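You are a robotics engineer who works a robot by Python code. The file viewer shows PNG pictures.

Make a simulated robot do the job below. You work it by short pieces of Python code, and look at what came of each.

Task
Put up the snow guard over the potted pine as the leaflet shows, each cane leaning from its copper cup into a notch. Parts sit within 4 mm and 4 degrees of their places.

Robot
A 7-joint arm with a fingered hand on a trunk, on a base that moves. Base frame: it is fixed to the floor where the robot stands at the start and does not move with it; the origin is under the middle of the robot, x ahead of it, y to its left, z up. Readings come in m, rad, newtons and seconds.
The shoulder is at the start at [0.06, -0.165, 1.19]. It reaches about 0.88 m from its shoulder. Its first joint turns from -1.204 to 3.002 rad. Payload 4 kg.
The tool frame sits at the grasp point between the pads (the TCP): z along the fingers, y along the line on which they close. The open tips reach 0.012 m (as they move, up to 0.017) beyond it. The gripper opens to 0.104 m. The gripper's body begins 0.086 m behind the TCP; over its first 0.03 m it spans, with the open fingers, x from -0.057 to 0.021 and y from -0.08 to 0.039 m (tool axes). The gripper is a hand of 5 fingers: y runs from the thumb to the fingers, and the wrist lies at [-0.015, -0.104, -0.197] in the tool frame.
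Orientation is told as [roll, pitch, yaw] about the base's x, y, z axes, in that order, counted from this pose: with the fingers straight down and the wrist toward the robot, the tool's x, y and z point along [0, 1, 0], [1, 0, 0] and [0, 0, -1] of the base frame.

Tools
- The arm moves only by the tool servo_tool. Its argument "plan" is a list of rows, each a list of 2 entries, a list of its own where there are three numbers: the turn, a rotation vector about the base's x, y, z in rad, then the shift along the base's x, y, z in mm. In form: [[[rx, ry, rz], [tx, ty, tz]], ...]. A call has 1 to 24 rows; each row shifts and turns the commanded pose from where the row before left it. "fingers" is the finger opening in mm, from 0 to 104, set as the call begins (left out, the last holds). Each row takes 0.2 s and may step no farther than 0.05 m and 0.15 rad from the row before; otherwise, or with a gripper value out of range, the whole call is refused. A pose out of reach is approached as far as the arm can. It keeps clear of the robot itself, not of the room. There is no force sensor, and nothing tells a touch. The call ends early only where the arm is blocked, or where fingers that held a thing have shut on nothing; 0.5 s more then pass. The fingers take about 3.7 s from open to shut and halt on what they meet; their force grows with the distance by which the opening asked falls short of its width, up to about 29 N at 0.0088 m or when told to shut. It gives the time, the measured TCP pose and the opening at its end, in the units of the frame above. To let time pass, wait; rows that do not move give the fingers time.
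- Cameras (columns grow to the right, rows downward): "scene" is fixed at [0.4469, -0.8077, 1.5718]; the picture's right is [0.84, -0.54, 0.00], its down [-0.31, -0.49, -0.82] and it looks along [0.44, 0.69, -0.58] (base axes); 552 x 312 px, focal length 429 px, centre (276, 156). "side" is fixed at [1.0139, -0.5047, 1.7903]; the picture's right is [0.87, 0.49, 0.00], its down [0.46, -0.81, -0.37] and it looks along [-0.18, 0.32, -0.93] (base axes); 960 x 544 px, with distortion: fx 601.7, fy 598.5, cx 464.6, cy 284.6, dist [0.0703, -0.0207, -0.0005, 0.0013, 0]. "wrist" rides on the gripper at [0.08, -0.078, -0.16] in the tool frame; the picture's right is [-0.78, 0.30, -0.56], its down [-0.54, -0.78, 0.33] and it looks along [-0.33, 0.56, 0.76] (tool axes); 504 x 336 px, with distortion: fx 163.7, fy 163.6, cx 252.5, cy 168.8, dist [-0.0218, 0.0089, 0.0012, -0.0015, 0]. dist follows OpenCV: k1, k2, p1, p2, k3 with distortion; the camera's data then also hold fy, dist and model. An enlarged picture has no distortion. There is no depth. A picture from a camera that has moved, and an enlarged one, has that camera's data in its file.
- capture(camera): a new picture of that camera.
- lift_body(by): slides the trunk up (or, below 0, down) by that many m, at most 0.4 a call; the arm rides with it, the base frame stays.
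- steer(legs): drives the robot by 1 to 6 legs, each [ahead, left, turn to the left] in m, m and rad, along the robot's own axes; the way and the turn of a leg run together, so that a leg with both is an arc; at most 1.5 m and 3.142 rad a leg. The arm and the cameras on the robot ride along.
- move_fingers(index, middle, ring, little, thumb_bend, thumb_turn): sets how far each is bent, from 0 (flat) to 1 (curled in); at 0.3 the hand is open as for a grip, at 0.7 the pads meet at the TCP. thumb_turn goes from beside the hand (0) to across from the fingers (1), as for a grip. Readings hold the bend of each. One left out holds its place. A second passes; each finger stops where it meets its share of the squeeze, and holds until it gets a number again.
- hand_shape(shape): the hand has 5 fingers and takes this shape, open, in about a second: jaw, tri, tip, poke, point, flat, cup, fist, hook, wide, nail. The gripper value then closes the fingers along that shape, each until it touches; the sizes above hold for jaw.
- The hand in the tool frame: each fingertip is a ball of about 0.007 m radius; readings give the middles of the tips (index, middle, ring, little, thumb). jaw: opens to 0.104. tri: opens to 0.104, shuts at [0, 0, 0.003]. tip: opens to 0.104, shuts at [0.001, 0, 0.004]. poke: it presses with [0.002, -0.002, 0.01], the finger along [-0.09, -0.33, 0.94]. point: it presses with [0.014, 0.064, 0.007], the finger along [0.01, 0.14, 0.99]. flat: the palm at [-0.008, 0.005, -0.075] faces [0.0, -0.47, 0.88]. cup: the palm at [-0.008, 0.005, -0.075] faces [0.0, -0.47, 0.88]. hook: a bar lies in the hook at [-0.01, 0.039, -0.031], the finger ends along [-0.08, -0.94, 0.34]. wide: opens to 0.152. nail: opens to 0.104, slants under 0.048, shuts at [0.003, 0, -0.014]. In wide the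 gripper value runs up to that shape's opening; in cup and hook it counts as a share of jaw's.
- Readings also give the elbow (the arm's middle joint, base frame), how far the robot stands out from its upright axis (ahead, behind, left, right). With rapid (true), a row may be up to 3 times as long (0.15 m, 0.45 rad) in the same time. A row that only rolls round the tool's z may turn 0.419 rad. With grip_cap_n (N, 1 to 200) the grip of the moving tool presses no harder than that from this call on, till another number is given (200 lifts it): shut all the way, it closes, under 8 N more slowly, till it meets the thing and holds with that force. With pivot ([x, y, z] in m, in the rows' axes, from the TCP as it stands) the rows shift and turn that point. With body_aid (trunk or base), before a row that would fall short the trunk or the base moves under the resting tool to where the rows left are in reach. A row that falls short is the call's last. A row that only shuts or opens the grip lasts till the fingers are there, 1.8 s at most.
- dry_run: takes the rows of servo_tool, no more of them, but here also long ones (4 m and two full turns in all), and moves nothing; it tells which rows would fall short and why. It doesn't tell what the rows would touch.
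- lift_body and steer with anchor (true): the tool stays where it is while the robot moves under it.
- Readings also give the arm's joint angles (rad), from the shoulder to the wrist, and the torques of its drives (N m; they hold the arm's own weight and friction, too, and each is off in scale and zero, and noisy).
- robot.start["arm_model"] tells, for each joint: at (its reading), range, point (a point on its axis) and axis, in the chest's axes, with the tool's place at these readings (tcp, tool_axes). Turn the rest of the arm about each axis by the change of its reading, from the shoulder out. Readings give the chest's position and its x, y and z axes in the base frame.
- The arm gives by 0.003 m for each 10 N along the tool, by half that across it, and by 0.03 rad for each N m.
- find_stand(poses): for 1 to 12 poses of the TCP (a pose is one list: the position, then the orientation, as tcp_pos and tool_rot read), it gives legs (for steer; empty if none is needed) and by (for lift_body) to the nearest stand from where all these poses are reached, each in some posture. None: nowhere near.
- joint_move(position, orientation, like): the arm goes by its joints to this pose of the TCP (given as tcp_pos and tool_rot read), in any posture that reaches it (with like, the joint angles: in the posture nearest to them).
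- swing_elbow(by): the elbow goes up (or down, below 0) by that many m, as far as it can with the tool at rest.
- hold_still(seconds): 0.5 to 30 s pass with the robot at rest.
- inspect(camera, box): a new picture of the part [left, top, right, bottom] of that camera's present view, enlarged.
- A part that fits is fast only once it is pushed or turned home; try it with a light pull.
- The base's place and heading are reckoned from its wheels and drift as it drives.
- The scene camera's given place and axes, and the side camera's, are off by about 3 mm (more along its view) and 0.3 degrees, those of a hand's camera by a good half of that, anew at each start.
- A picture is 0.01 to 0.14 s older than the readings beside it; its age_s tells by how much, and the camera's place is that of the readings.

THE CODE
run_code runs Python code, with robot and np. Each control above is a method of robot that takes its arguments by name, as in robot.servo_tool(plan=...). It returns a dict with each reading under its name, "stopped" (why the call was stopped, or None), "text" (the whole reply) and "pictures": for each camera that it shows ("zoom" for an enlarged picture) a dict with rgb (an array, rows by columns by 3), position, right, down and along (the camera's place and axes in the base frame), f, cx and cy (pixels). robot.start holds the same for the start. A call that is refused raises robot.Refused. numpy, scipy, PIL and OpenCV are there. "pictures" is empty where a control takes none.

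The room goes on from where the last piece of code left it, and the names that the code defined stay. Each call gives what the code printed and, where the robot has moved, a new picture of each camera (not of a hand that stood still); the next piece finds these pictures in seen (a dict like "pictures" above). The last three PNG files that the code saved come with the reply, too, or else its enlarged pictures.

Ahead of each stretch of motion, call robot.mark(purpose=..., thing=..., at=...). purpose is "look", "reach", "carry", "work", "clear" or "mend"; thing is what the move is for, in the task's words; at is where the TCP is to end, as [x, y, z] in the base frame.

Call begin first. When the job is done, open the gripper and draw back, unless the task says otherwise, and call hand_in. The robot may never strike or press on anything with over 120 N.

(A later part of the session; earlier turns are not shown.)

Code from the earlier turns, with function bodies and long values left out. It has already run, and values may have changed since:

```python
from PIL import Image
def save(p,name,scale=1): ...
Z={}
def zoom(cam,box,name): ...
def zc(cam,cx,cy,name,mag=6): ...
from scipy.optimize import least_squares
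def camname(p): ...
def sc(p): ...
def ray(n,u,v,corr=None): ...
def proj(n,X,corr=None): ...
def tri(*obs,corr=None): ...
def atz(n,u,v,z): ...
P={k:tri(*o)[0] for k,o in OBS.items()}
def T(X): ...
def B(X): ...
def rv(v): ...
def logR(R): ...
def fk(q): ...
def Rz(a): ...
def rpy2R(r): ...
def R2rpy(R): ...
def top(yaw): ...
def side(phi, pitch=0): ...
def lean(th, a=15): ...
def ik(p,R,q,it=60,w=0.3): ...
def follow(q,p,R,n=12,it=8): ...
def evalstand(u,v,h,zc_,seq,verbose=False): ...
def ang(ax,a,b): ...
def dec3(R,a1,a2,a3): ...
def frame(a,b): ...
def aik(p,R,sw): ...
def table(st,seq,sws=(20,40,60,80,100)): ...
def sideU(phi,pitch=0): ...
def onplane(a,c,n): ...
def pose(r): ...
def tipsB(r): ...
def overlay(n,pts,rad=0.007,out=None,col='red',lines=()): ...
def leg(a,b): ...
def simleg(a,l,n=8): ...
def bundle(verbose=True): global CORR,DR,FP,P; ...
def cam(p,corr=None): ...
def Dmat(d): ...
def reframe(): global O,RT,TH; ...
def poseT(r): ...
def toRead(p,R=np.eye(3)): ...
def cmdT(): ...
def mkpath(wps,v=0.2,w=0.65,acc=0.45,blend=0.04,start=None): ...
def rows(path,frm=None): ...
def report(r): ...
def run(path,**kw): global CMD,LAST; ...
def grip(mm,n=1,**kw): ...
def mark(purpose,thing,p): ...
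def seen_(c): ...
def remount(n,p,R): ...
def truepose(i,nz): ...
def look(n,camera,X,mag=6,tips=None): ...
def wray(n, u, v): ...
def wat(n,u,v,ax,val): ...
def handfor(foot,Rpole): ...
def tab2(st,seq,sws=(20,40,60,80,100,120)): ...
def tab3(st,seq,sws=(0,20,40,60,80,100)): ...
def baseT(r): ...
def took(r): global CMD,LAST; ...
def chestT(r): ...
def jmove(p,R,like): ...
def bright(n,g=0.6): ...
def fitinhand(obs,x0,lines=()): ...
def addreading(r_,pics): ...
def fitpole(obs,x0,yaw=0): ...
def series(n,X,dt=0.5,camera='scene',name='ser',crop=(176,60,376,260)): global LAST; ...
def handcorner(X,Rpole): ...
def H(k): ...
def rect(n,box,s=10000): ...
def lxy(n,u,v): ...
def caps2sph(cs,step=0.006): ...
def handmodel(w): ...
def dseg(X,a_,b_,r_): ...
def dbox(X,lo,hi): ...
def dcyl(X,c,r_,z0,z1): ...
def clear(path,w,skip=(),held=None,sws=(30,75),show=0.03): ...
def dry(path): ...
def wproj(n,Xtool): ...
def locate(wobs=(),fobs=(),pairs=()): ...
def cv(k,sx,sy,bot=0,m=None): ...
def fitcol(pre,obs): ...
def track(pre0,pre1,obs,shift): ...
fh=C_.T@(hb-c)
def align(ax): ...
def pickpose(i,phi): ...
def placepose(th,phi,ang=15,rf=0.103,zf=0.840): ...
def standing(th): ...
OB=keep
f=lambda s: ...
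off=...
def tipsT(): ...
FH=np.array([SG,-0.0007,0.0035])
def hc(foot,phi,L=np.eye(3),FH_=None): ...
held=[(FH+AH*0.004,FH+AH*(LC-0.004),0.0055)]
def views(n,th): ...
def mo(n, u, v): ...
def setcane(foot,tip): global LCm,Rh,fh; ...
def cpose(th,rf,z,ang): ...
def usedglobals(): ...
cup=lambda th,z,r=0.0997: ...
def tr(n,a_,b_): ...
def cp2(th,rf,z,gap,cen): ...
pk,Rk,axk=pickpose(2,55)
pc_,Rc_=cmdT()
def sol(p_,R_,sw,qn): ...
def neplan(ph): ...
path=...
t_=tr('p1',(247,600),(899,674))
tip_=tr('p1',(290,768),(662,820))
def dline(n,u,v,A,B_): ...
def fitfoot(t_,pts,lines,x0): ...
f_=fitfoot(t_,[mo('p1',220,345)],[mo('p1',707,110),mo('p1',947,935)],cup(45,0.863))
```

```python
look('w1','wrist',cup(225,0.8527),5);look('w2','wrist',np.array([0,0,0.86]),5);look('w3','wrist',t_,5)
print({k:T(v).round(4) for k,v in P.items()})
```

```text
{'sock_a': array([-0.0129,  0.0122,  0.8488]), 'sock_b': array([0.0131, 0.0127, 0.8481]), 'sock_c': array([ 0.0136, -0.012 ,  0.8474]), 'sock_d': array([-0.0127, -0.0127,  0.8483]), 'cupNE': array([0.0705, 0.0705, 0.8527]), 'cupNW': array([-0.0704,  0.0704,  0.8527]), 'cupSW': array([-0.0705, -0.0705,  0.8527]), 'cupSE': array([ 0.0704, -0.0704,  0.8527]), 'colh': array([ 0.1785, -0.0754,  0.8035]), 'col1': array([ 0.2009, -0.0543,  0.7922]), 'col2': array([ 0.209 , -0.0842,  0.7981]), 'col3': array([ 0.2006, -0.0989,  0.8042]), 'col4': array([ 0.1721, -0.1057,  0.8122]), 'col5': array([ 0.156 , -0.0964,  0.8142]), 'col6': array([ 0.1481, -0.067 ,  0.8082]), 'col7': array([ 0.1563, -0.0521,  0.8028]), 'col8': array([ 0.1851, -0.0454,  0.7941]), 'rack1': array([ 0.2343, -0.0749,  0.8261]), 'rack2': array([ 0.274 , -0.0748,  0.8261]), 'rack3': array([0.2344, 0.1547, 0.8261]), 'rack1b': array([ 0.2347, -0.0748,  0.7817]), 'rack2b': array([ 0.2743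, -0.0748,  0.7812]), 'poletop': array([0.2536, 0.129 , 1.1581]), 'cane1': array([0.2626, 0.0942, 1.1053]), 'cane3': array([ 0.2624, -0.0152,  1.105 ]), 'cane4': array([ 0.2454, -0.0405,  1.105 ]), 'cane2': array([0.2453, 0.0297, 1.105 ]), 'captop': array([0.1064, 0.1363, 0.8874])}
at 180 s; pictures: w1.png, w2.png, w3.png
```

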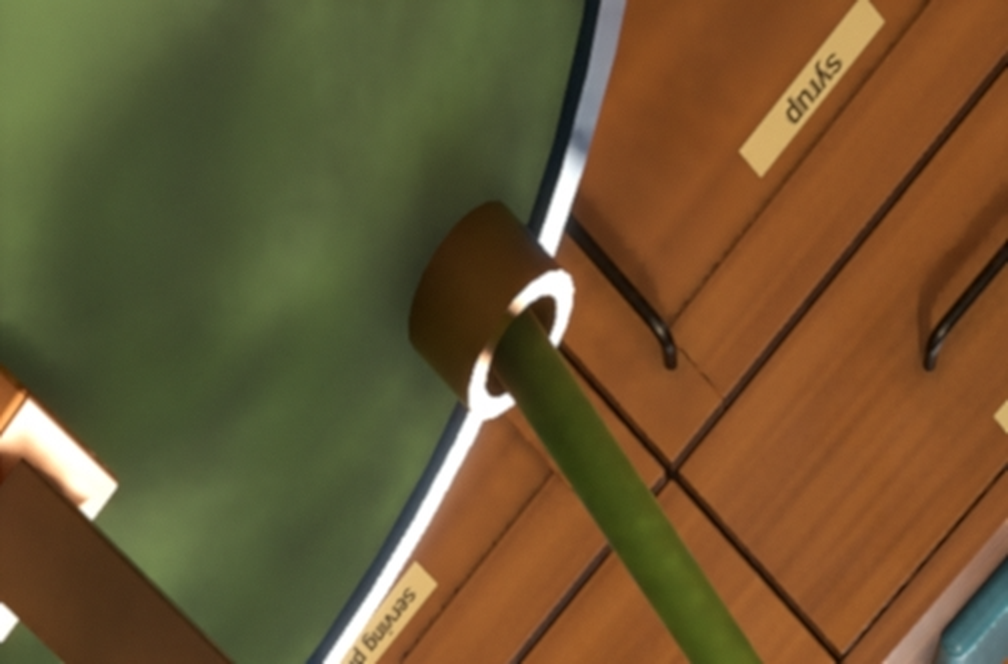

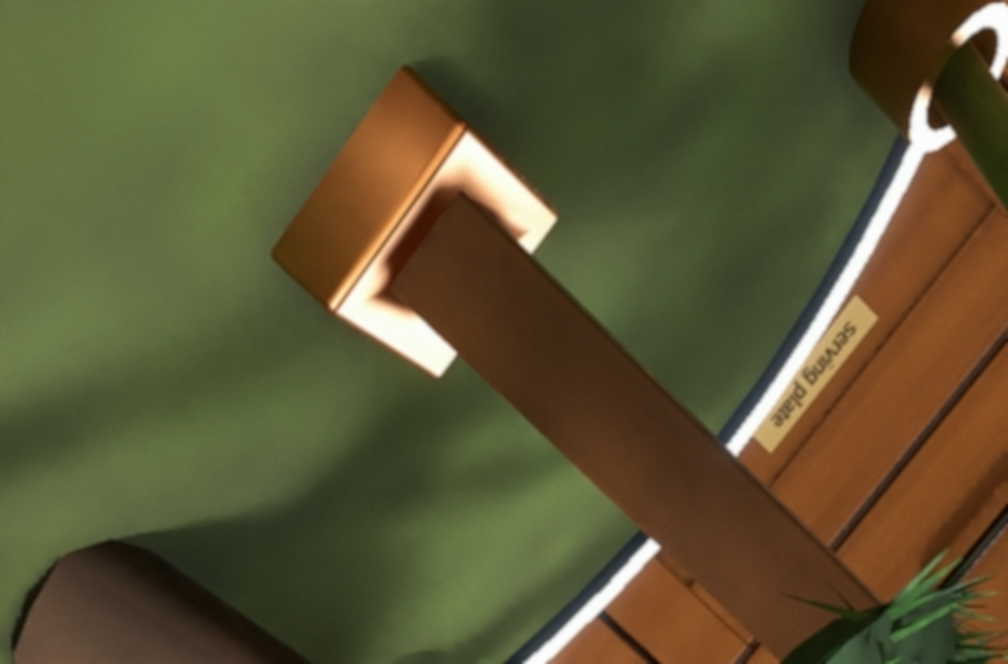

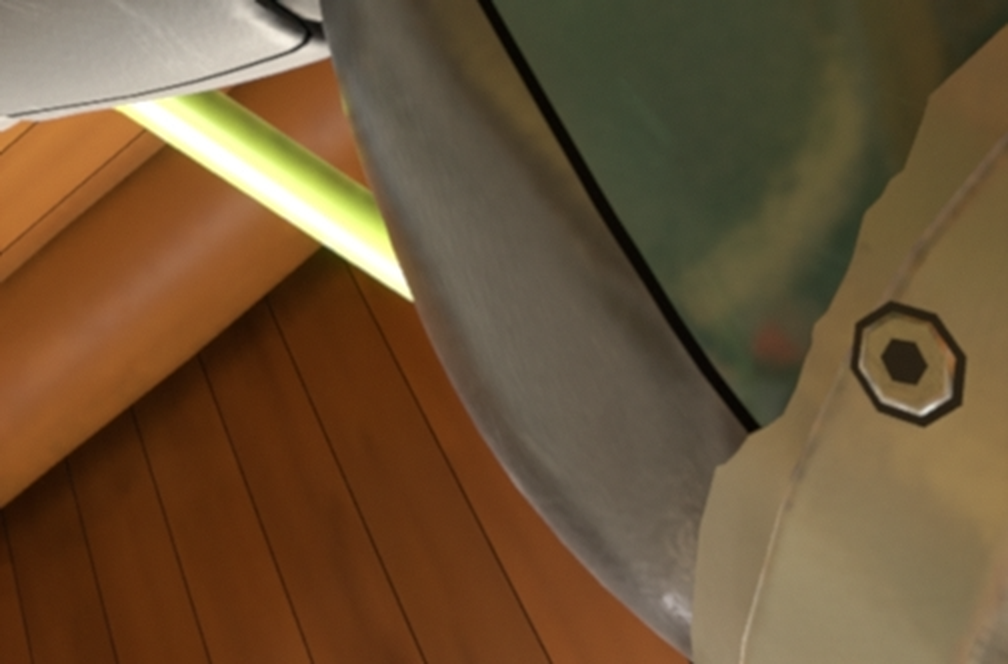

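```python
Pt={k:T(v) for k,v in P.items()}
wo=[(cup(45,0.8527),('p1w',250,187)),(cup(225,0.8527),('w1',521,344)),(np.array([-0.0128,0.0128,0.8485]),('w2',439,378)),(np.array([-0.0128,-0.0128,0.8485]),('w2',558,217)),(np.array([0.0128,0.0128,0.8485]),('w2',333,308)),(np.array([0.0128,-0.0128,0.8485]),('w2',464,127))]
o2,oR2=locate(wo)
pc_,Rc_=cmdT();wo_,wd_=wray('p1w',440,255);wo_=pc_+o2+oR2@Rc_@wo_;wd_=oR2@Rc_@wd_
for s_ in np.arange(0.195,0.222,0.003):
    X_=wo_+wd_*s_;print(X_,proj('p1s',B(X_))-[300,0],np.linalg.norm(X_-t_).round(4))
Image.fromarray(np.asarray(save(Z['p1s'],'_t.jpg',2))[250:440,440:640]).resize((1000,950),Image.BICUBIC).save('c.png')
```

```text
true-cmd mm [-2.4 -0.7  0.9] deg [ 0.02  0.23 -0.03] res [ 1.5 -0.2  1.1  1.5 -0.8  0.6  1.2 -1.3 -3.1  2.4  0.4 -2.6]
[0.0728 0.0622 0.8709] [290.9343 282.465 ] 0.3109
[0.0705 0.0634 0.8695] [279.108  292.0456] 0.3122
[0.0681 0.0646 0.868 ] [267.277  301.6299] 0.3136
[0.0658 0.0657 0.8666] [255.4413 311.2181] 0.3149
[0.0634 0.0669 0.8652] [243.6009 320.8101] 0.3163
[0.061  0.0681 0.8638] [231.7557 330.406 ] 0.3176
[0.0587 0.0693 0.8624] [219.9059 340.0056] 0.3191
[0.0563 0.0705 0.8609] [208.0513 349.6091] 0.3205
[0.054  0.0717 0.8595] [196.192  359.2164] 0.3219
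at 180 s; pictures: c.png
```

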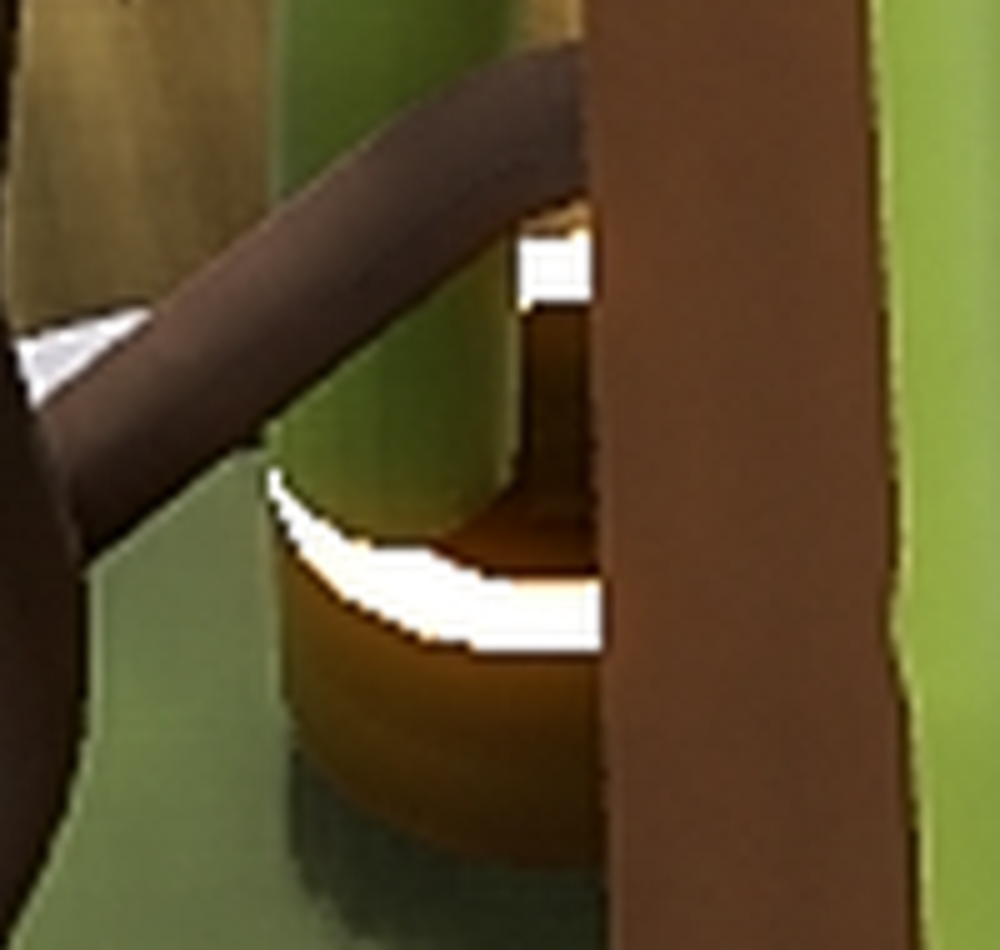

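```python
setcane(np.array([0.0585,0.0692,0.8616]),t_)
cen=tip_*0.86
wp=[cp2(45,0.0997,0.8575,0.024,cen),cp2(45,0.1012,0.8455,0.013,cen),cp2(45,0.1026,0.8410,0.0003,cen)]
path=mkpath(wp,v=0.018,w=0.07,blend=0.002)
clear(path,8);p_,R_=wp[-1];clear([(p_+off-R_[:,2]*s_,R_) for s_ in (0,.01,.02,.03,.04,.05)],22);ok=dry(path)
for p_,R_ in path: print((p_+R_@fh).round(4),end=' ')
```

```text
foot [0.0585 0.0692 0.8616] top [0.0443 0.0391 1.1797] len 0.3198 lean 6.0 bearing 64.7 grip pt [ 0.0003 -0.0014  0.005 ]
clear: tree 17mm(finger@13), pole 19mm(finger@13) | rows 14
clear: pole 12mm(finger@0), tree 13mm(finger@0) | rows 6
every row is in reach
[0.0602 0.0694 0.861 ] [0.0621 0.0696 0.8603] [0.0639 0.0698 0.8596] [0.0658 0.07   0.859 ] [0.0677 0.0702 0.8584] [0.0696 0.0704 0.8578] [0.0706 0.0706 0.856 ] [0.0709 0.0709 0.8531] [0.0711 0.0711 0.8502] [0.0714 0.0714 0.8473] [0.0717 0.0717 0.845 ] [0.072  0.072  0.8436] [0.0723 0.0723 0.8422] [0.0725 0.0725 0.841 ]
at 180 s; pictures: scene, wrist, side
```

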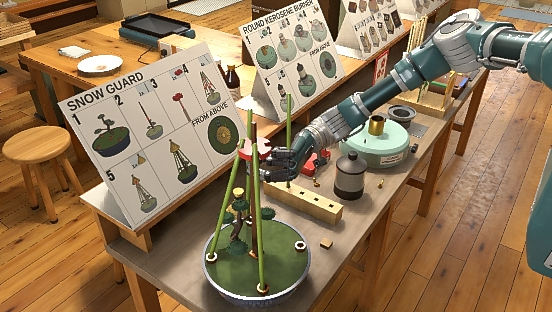

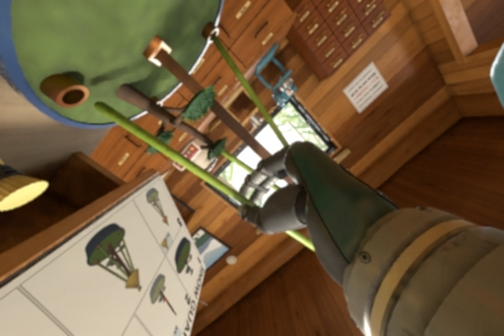

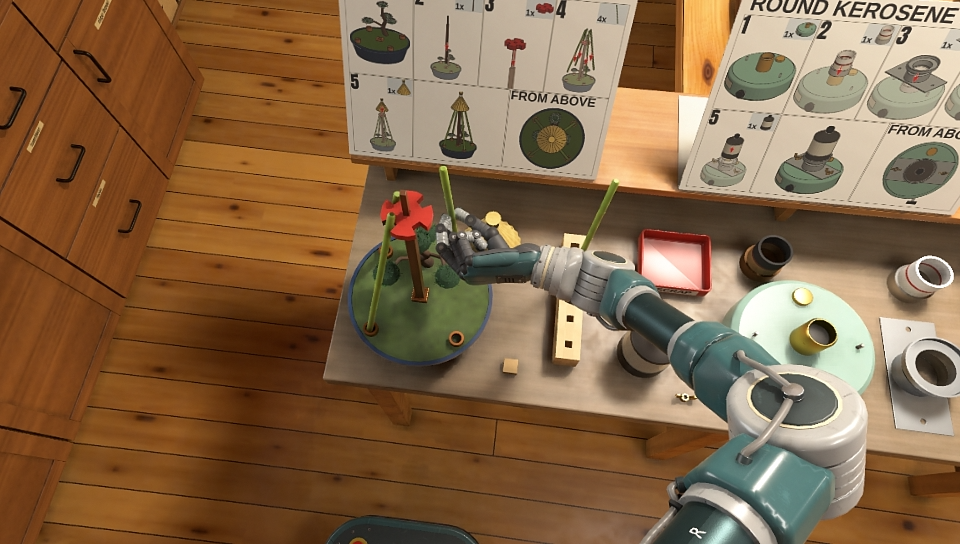

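```python
mark('carry','cane',wp[-1][0]);run(path);views('p2',45)
```

```text
t 183.0 stopped None tcp [0.0431 0.0333 1.0099] err mm [-4.9 -2.2  0.7] deg [-0.21  0.02  0.34] grip 0.0034 
 q [1.323, 0.773, -2.128, 1.379, -2.632, -0.794, 1.998] tq [16.04, 2.57, 7.68, 0.32, 0.42, -0.6, 0.11] trunk [-0.845, 0.065] 
 tips [[0.0091, 0.0091, 0.0036], [-0.0095, 0.0075, 0.004], [-0.025, -0.0048, -0.0638], [-0.0374, -0.0059, -0.069], [0.0004, -0.0123, 0.0042]]
at 183 s; pictures: scene, wrist, side, p2w.png, p2.png
```

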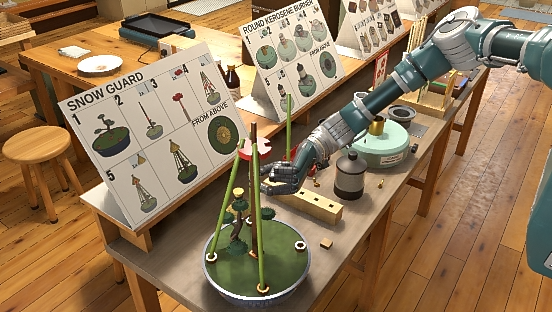

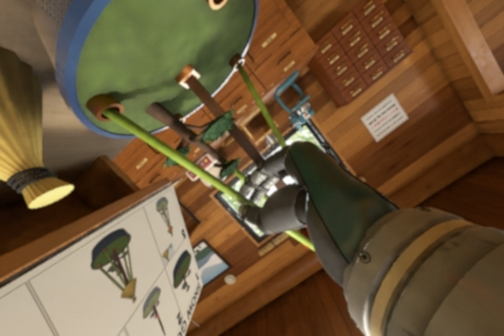

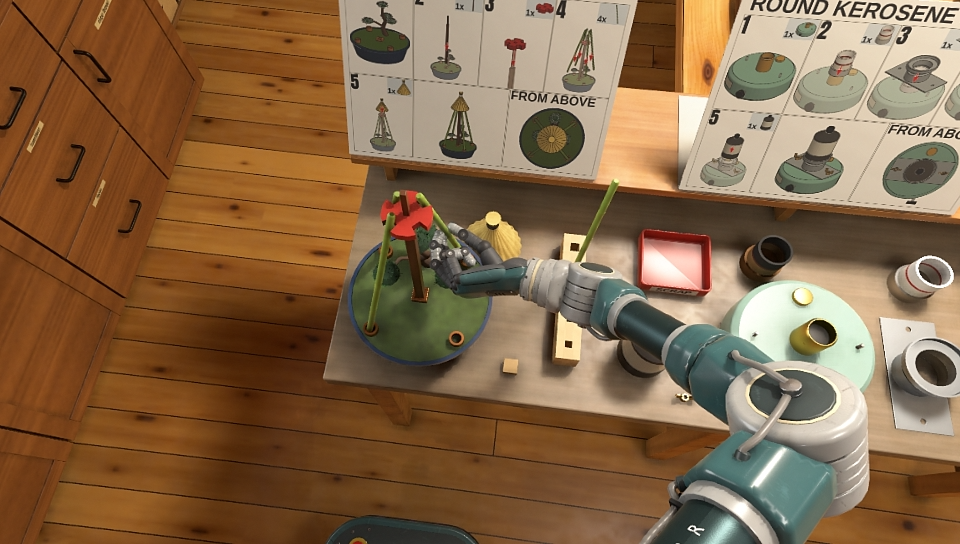

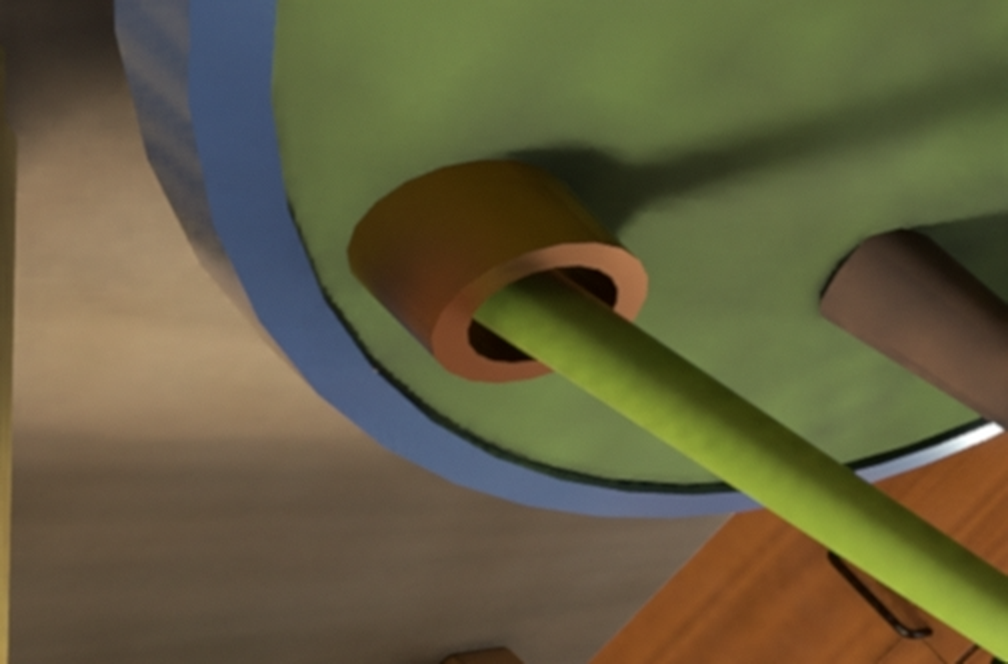

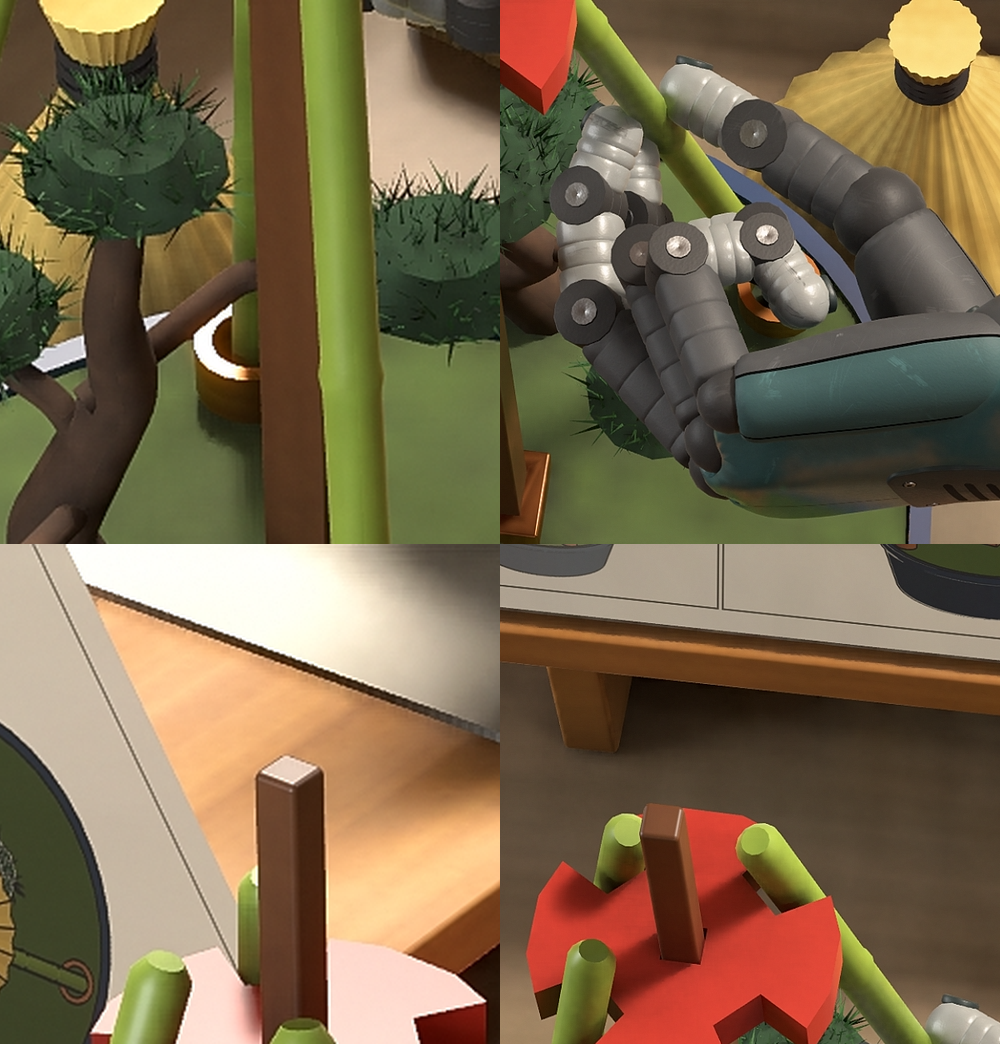

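```python
OB['s45']=standing(45)
pc_,Rc_=cmdT()
mark('clear','cane',pc_);grip(24,1);views('p3',45)
pk,Rk,axk=pickpose(1,55)
for ph in (55,70,80,90,100,110,120):
    print(ph,end=' ');p_,R_=placepose(315,ph);clear([(p_,R_),(p_-R_[:,2]*0.02,R_),(p_-R_[:,2]*0.04,R_)],24)
for ph in (55,65,75,85,95):
    print('pick',ph,end=' ');p_,R_,_=pickpose(1,ph);clear([(p_-R_[:,2]*s_,R_) for s_ in (0,.02,.04,.07)],24)
```

```text
t 184.6 stopped None tcp [0.0434 0.0335 1.0099] err mm [-4.6 -1.9  0.7] deg [-0.21  0.02  0.22] grip 0.0257 
 q [1.325, 0.773, -2.128, 1.379, -2.632, -0.792, 2.0] tq [15.7, 1.94, 7.91, 0.19, 0.45, -0.73, 0.12] trunk [-0.845, 0.065] 
 tips [[0.009, 0.0182, 0.0038], [-0.0082, 0.0192, 0.0035], [-0.0251, -0.0077, -0.0561], [-0.0374, -0.008, -0.0617], [-0.0002, -0.0202, 0.0029]]
55 clear: s225 17mm(finger@0), pole 18mm(finger@0) | rows 3
70 clear: pole 22mm(finger@0), s225 27mm(finger@0) | rows 3
80 clear: pole 24mm(finger@0) | rows 3
90 clear: pole 27mm(finger@0) | rows 3
100 clear:  | rows 3
110 clear:  | rows 3
120 clear:  | rows 3
pick 55 clear: cane1 5mm(thumb@0) | rows 4
pick 65 clear: cane1 5mm(thumb@0) | rows 4
pick 75 clear: cane1 5mm(thumb@0) | rows 4
pick 85 clear: chimney 4mm(cam@0), cane1 5mm(thumb@0) | rows 4
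pick 95 clear: chimney -27mm(cam@0), cane1 5mm(thumb@0) | rows 4
at 185 s; pictures: scene, wrist, side, p3w.png, p3.png
```

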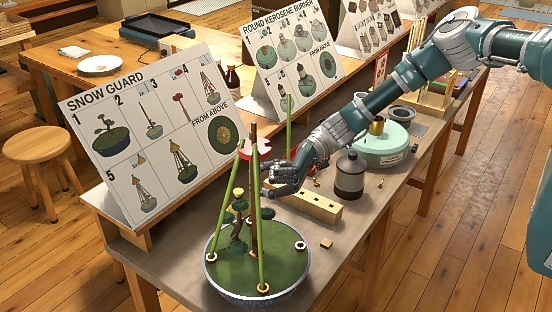

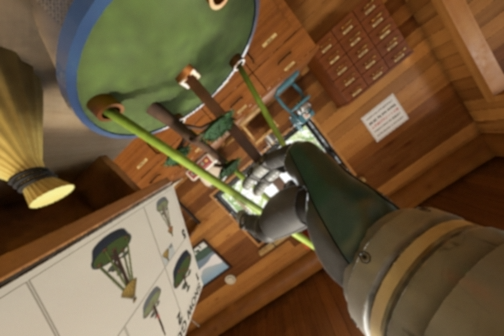

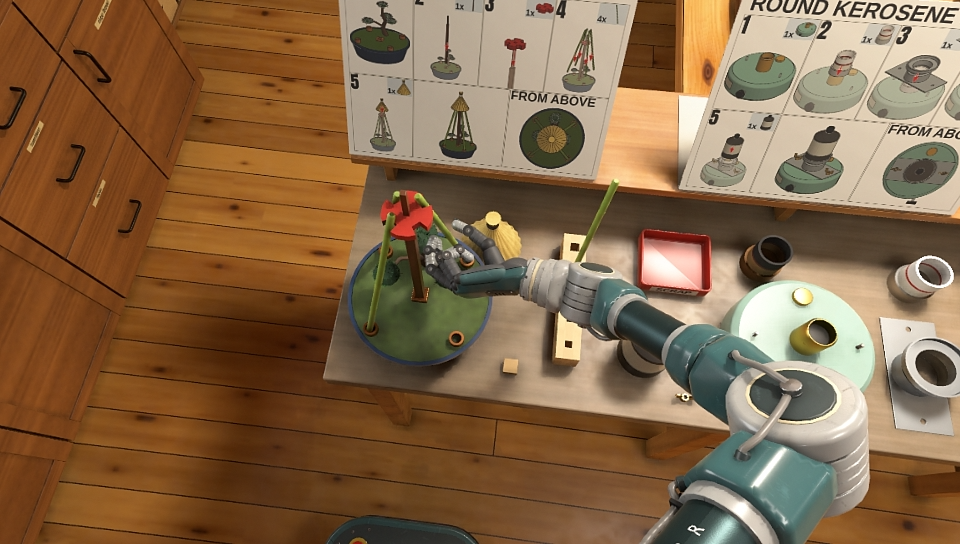

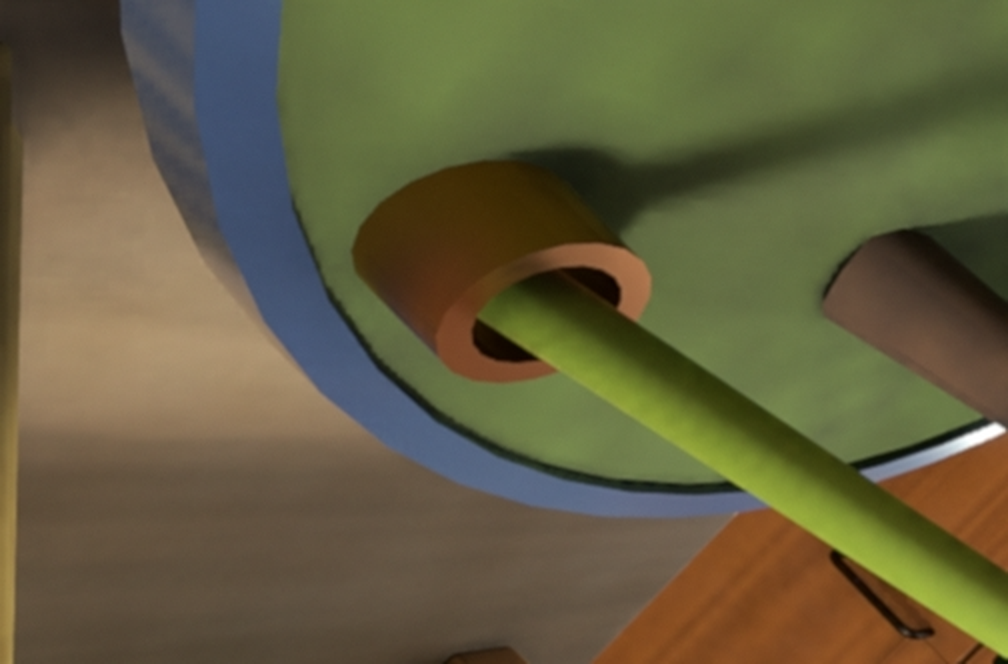

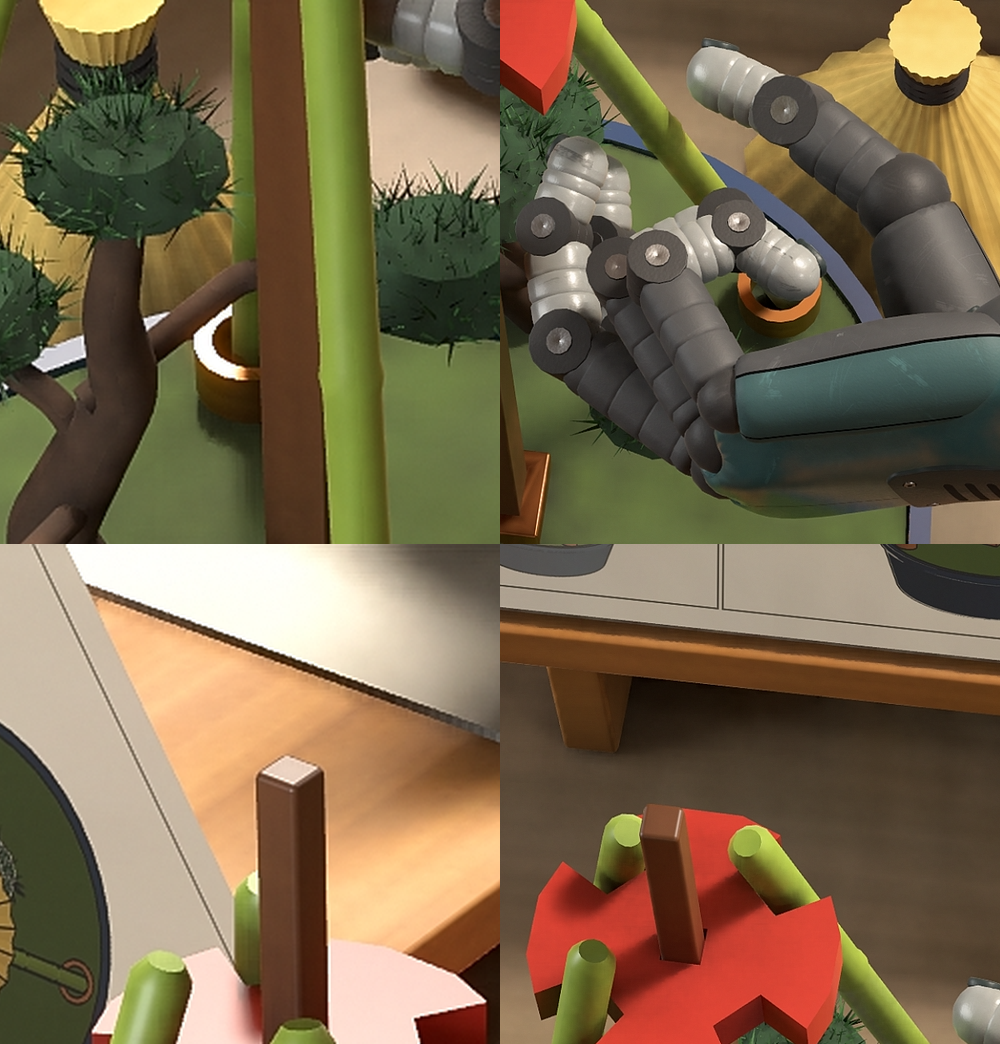

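```python
pk,Rk,axk=pickpose(1,68)
path=mkpath([(pc_-Rc_[:,2]*0.05,Rc_,0.06),([0.15,-0.005,1.0],sideU(100)),(pk-Rk[:,2]*0.07-off+[0,0,0.008],Rk),(pk-Rk[:,2]*0.025-off,Rk,0.07),(pk-off,Rk,0.035)],v=0.17,w=0.55,blend=0.02)
m_=clear(path,24)
if dry(path) and m_>0.002:
    mark('reach','cane',pk);run(path)
    look('k1','side',pk,6);look('k3','wrist',pk,4);overlay('k1',B(np.vstack([tipsT(),pk+Rk@[0,-0.0007,0.0035]])))
```

```text
clear: cane1 4mm(finger@23), s45 8mm(finger@0), tree 17mm(finger@0), pole 19mm(finger@0) | rows 24
every row is in reach
t 189.8 stopped None tcp [0.2561 0.0828 0.9603] err mm [-3.5 -3.2  0.1] deg [ 0.21 -0.04  0.23] grip 0.0257 
 q [0.798, 0.934, -1.616, 1.426, -1.412, -0.775, 1.157] tq [12.56, 7.21, 7.84, 2.12, -0.24, -0.85, 0.11] trunk [-0.845, 0.065] 
 tips [[0.009, 0.0182, 0.0038], [-0.0082, 0.0192, 0.0035], [-0.025, -0.0064, -0.0546], [-0.0374, -0.008, -0.0617], [-0.0002, -0.0202, 0.0029]]
at 190 s; pictures: scene, wrist, side, k3.png, k1.png
```

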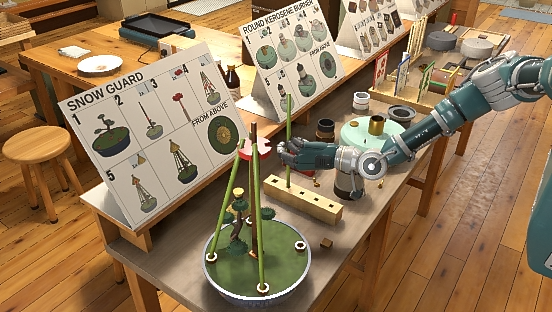

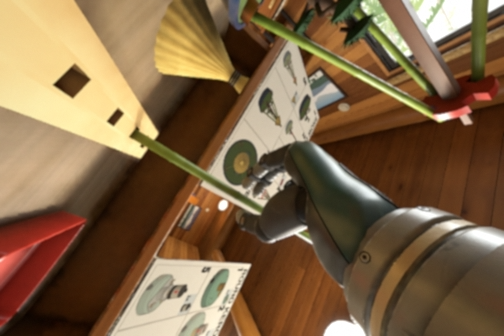

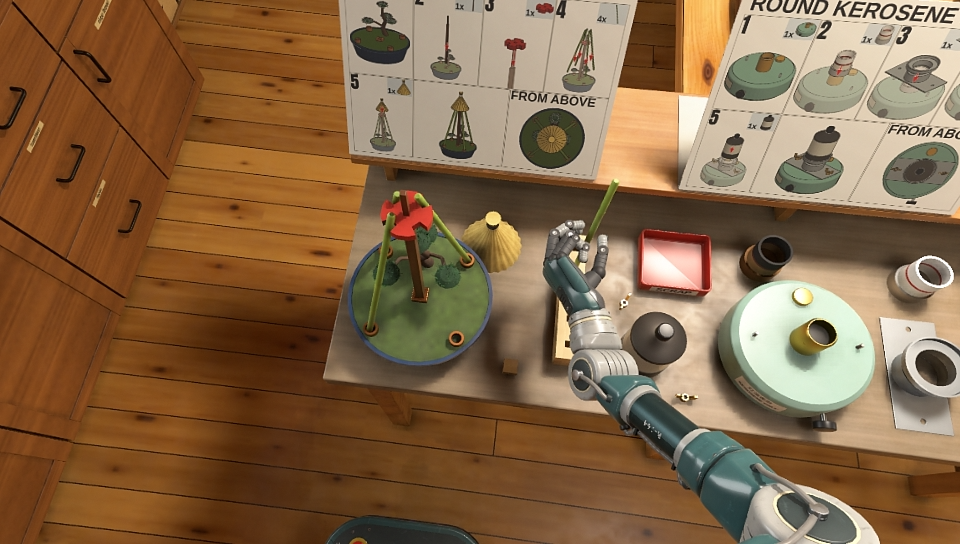

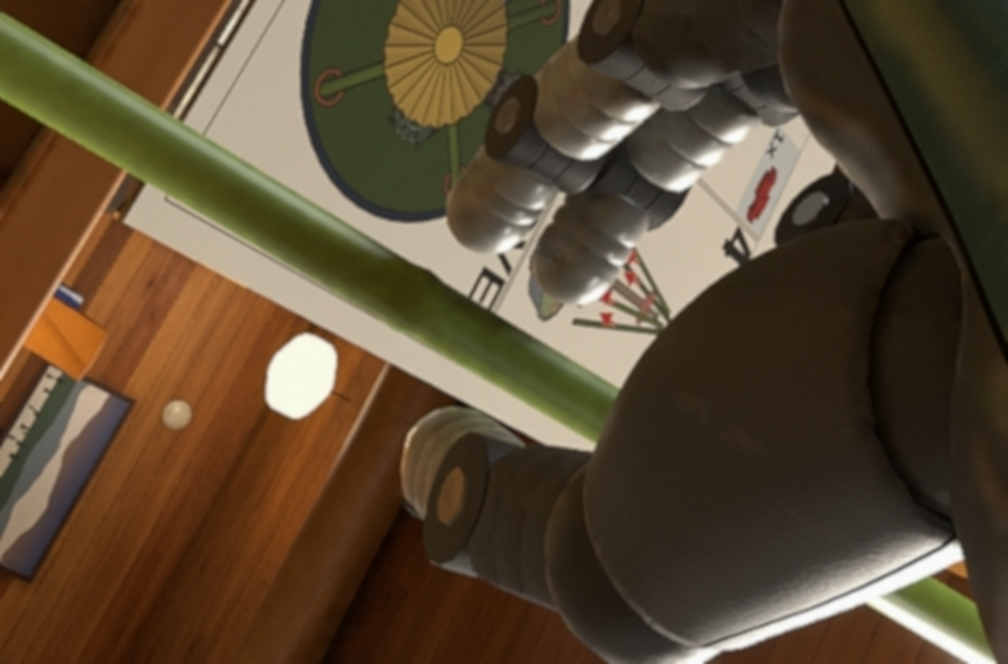

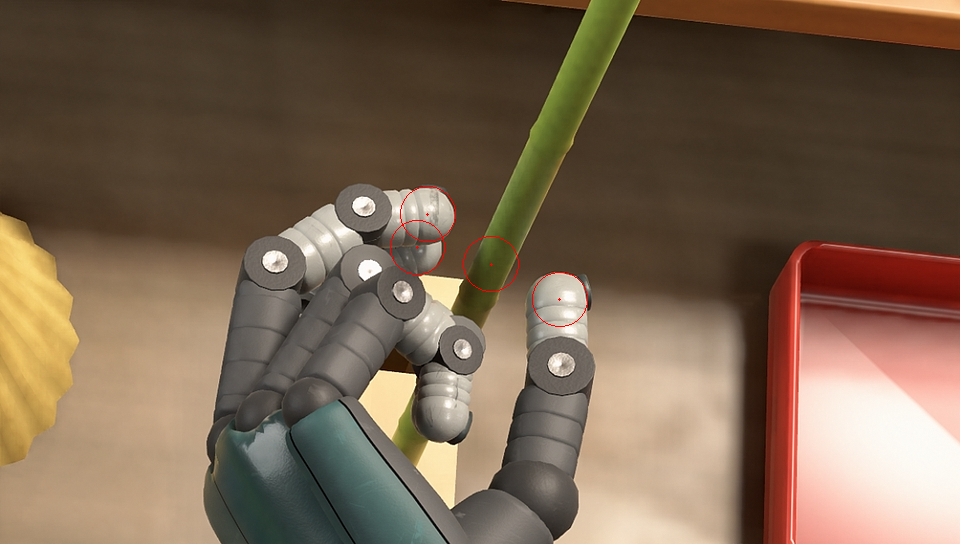

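```python
grip(0,1,grip_cap_n=5);look('k1','side',pk,6)
del OB['cane1']
pc_,Rc_=cmdT()
wp=[(pc_+axk*0.064,Rc_,0.07),hc([0.20,0.03,0.895],72),hc(cup(315,0.89,0.106),82,lean(315,7)),hc(cup(315,0.863),82,lean(315,8))+(0.05,)]
path=mkpath(wp,v=0.15,w=0.5,acc=0.3,blend=0.02)
clear(path[4:],8,held=held)
for p_,R_ in path: print((p_+off+R_@FH).round(3),end=' ')
ok=dry(path)
```

```text
t 191.7 stopped None tcp [0.2564 0.083  0.9604] err mm [-3.2 -3.   0.2] deg [0.1  0.   0.12] grip 0.0048 
 q [0.799, 0.934, -1.616, 1.424, -1.412, -0.775, 1.159] tq [12.61, 7.44, 7.71, 1.77, -0.28, -0.87, 0.14] trunk [-0.845, 0.065] 
 tips [[0.0078, 0.0068, 0.0037], [-0.0082, 0.0074, 0.0035], [-0.0249, -0.0071, -0.0597], [-0.036, -0.0079, -0.0652], [0.0002, -0.0131, 0.0031]]
clear: pot 7mm(held@14), rack 14mm(held@0), collar 26mm(held@14) | rows 15
[0.253 0.084 0.792] [0.254 0.084 0.805] [0.254 0.084 0.818] [0.255 0.085 0.832] [0.253 0.084 0.844] [0.249 0.079 0.854] [0.235 0.065 0.867] [0.219 0.049 0.88 ] [0.202 0.032 0.891] [0.182 0.015 0.894] [ 0.16  -0.004  0.893] [ 0.139 -0.022  0.892] [ 0.117 -0.04   0.891] [ 0.096 -0.057  0.891] [ 0.081 -0.07   0.889] [ 0.075 -0.073  0.884] [ 0.073 -0.073  0.877] [ 0.071 -0.071  0.868] [ 0.07  -0.07   0.863] every row is in reach
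at 192 s; pictures: scene, wrist, side, k1.png
```

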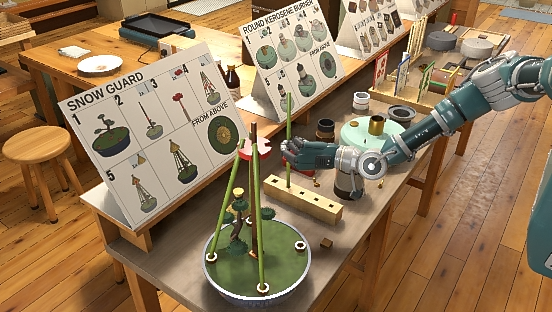

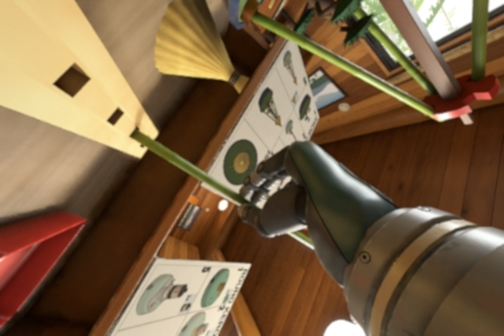

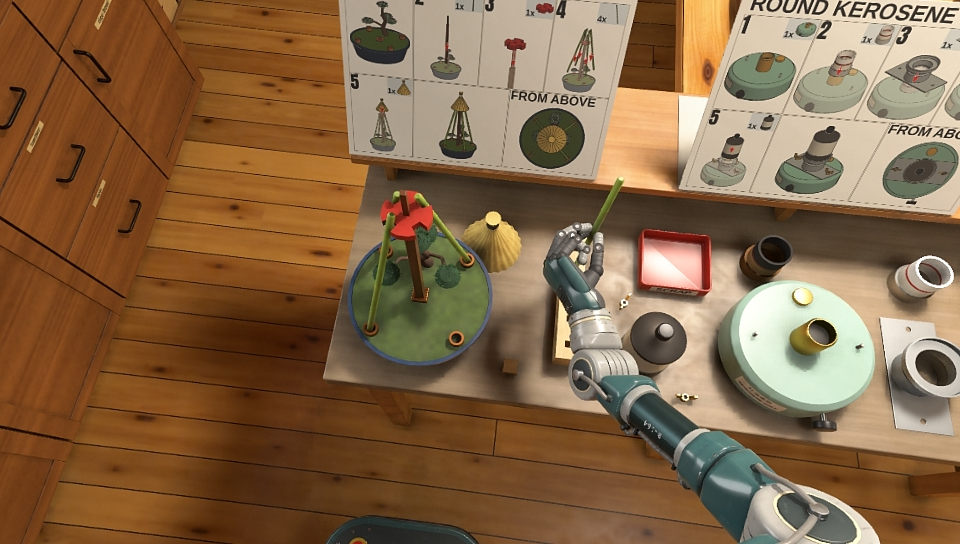

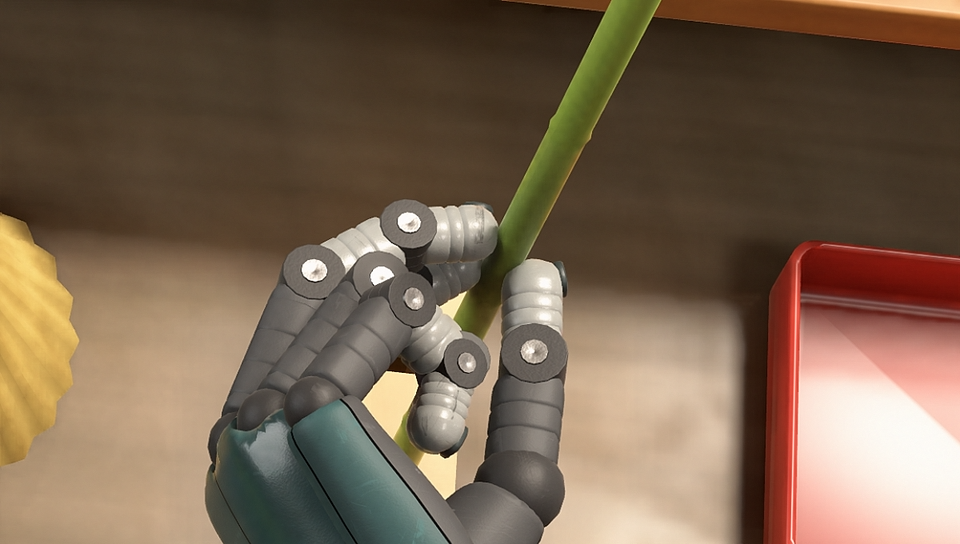

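```python
mark('carry','cane',path[-1][0]);run(path);views('q1',315)
```

```text
time: 193.9
tcp_pos: [0.9563, -0.1273, 1.0653]
tool_rot: [-1.564, 0.006, -3.083]
grip_width: 0.0
shape: tri
bend: [0.7, 0.71, 0.95, 0.96, 0.7, 1.0]
fingertips: [[0.0083, 0.0033, 0.0038], [-0.0093, 0.005, 0.0038], [-0.025, -0.0063, -0.0551], [-0.0372, -0.0079, -0.0614], [0.0006, -0.0072, 0.0033]]
joint angles: [0.852, 1.129, -1.585, 1.927, -1.148, -0.763, 0.737]
joint torques: [10.25, 6.75, 8.44, 2.67, -0.58, -0.67, 0.18]
elbow: [1.3351, -0.4063, 1.2434]
joints allow a turn about the tool's z of: [3.316, -3.142]
trunk travel left (down, up): [-0.846, 0.064]
robot x, y, heading: [0.968, -0.7438, 1.944]
stands out: [0.596, 0.24, 0.24, 0.536]
chest position: [0.9714, -0.7428, 1.3514]
chest axes: [[-0.3664, 0.9305, -0.0014], [-0.9305, -0.3664, 0.003], [0.0023, 0.0024, 1.0]]
stopped in row 10: the held thing left the tool; the commanded pose is now the measured one
t 193.9 stopped stopped in row 10: the held thing left the tool; the commanded pose is now the measured one tcp [0.1983 0.0253 1.0653] err mm [143.1  82.2  30.2] deg [ 5.68  4.9  -9.99] grip 0.0 
 q [0.852, 1.129, -1.585, 1.927, -1.148, -0.763, 0.737] tq [10.25, 6.75, 8.44, 2.67, -0.58, -0.67, 0.18] trunk [-0.846, 0.064] 
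 tips [[0.0083, 0.0033, 0.0038], [-0.0093, 0.005, 0.0038], [-0.025, -0.0063, -0.0551], [-0.0372, -0.0079, -0.0614], [0.0006, -0.0072, 0.0033]]
Traceback (most recent call last):
  File "code121", line 1, in <module>
    mark('carry','cane',path[-1][0]);run(path);views('q1',315)
                                     ~~~^^^^^^
  File "code25", line 51, in run
    print(r['text']);report(r);CMD=pose(r);raise RuntimeError('stopped')
                                           ^^^^^^^^^^^^^^^^^^^^^^^^^^^^^
RuntimeError: stopped
at 194 s; pictures: scene, wrist, side
```

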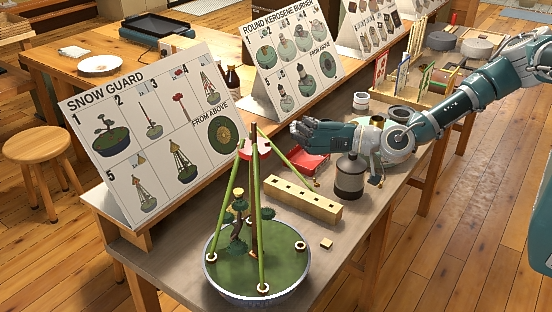

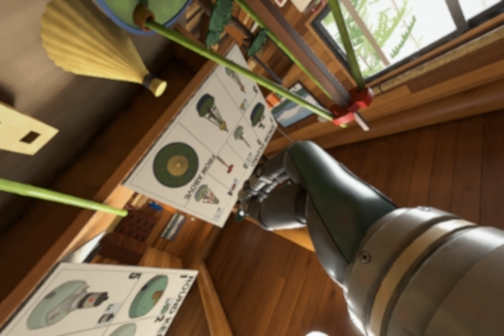

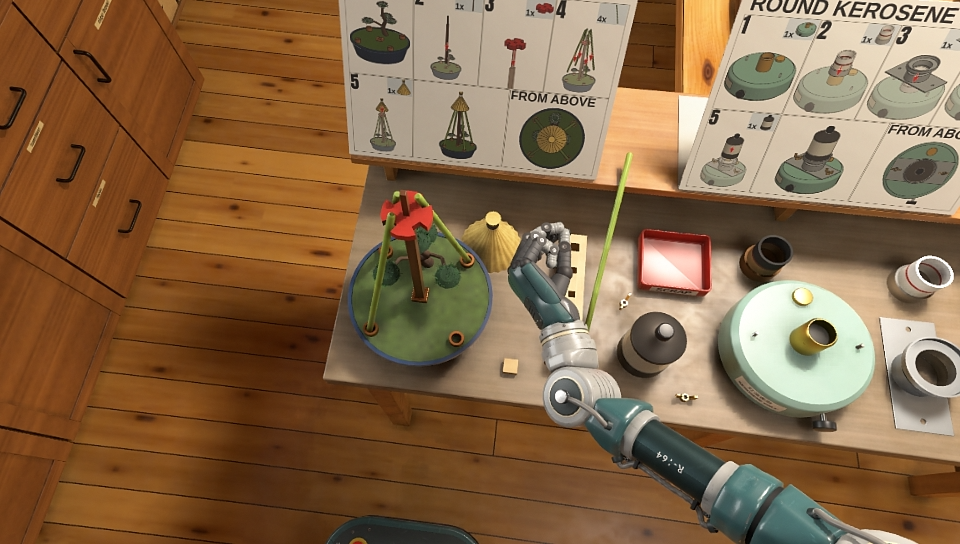

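```python
for c_ in ('scene','side'):
    r_=robot.capture(camera=c_);Image.fromarray(np.asarray(r_['pictures'][c_]['rgb']).astype(np.uint8)).resize((1104,624) if c_=='scene' else (960,544),Image.BICUBIC).save('now_'+c_+'.png')
zc('side',610,245,'f1',2.5)
```

```text
at 194 s; pictures: now_scene.png, now_side.png, f1.png
```

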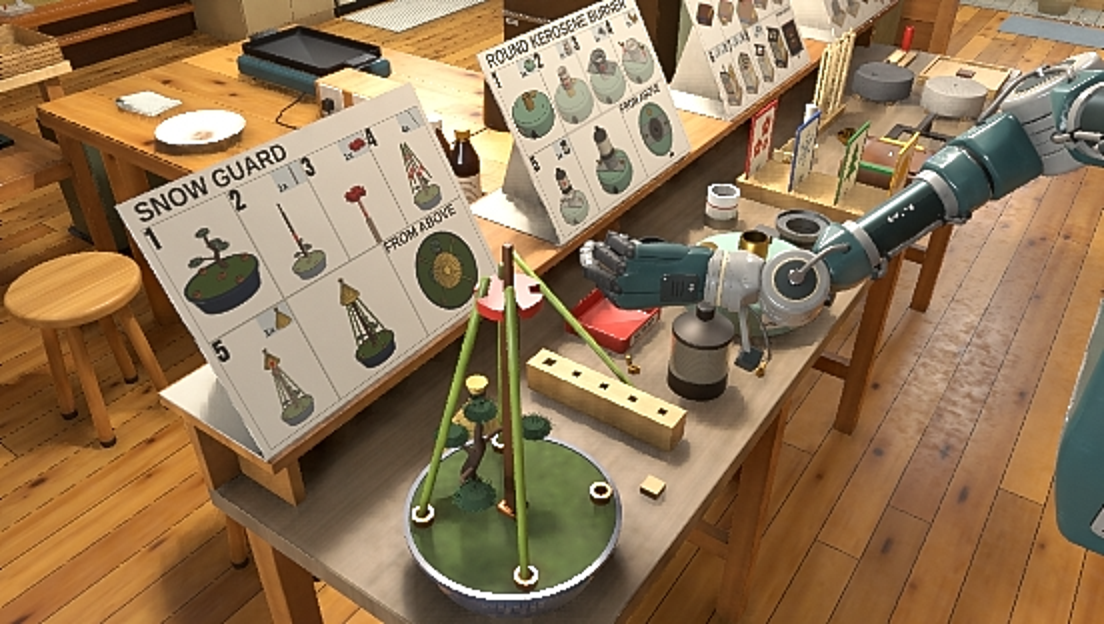

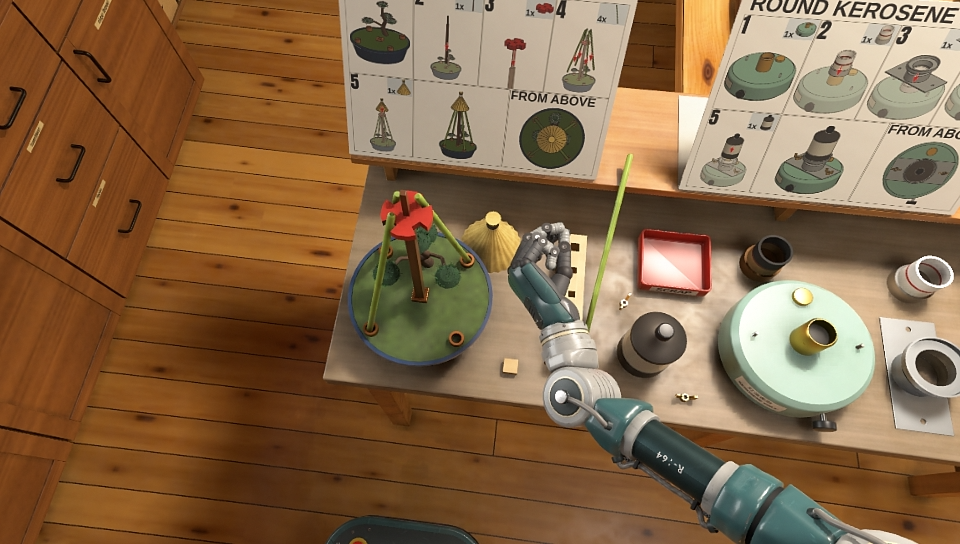

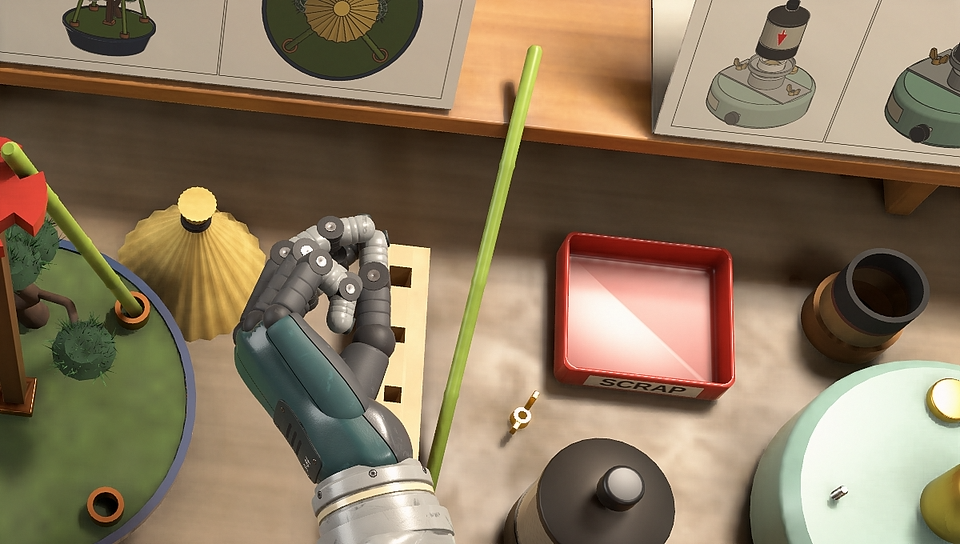

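```python
zc('side',610,245,'f1',2.7);zc('scene',288,162,'f2',3.5);zc('wrist',63,198,'f3',3)
```

```text
at 194 s; pictures: f1.png, f2.png, f3.png
```

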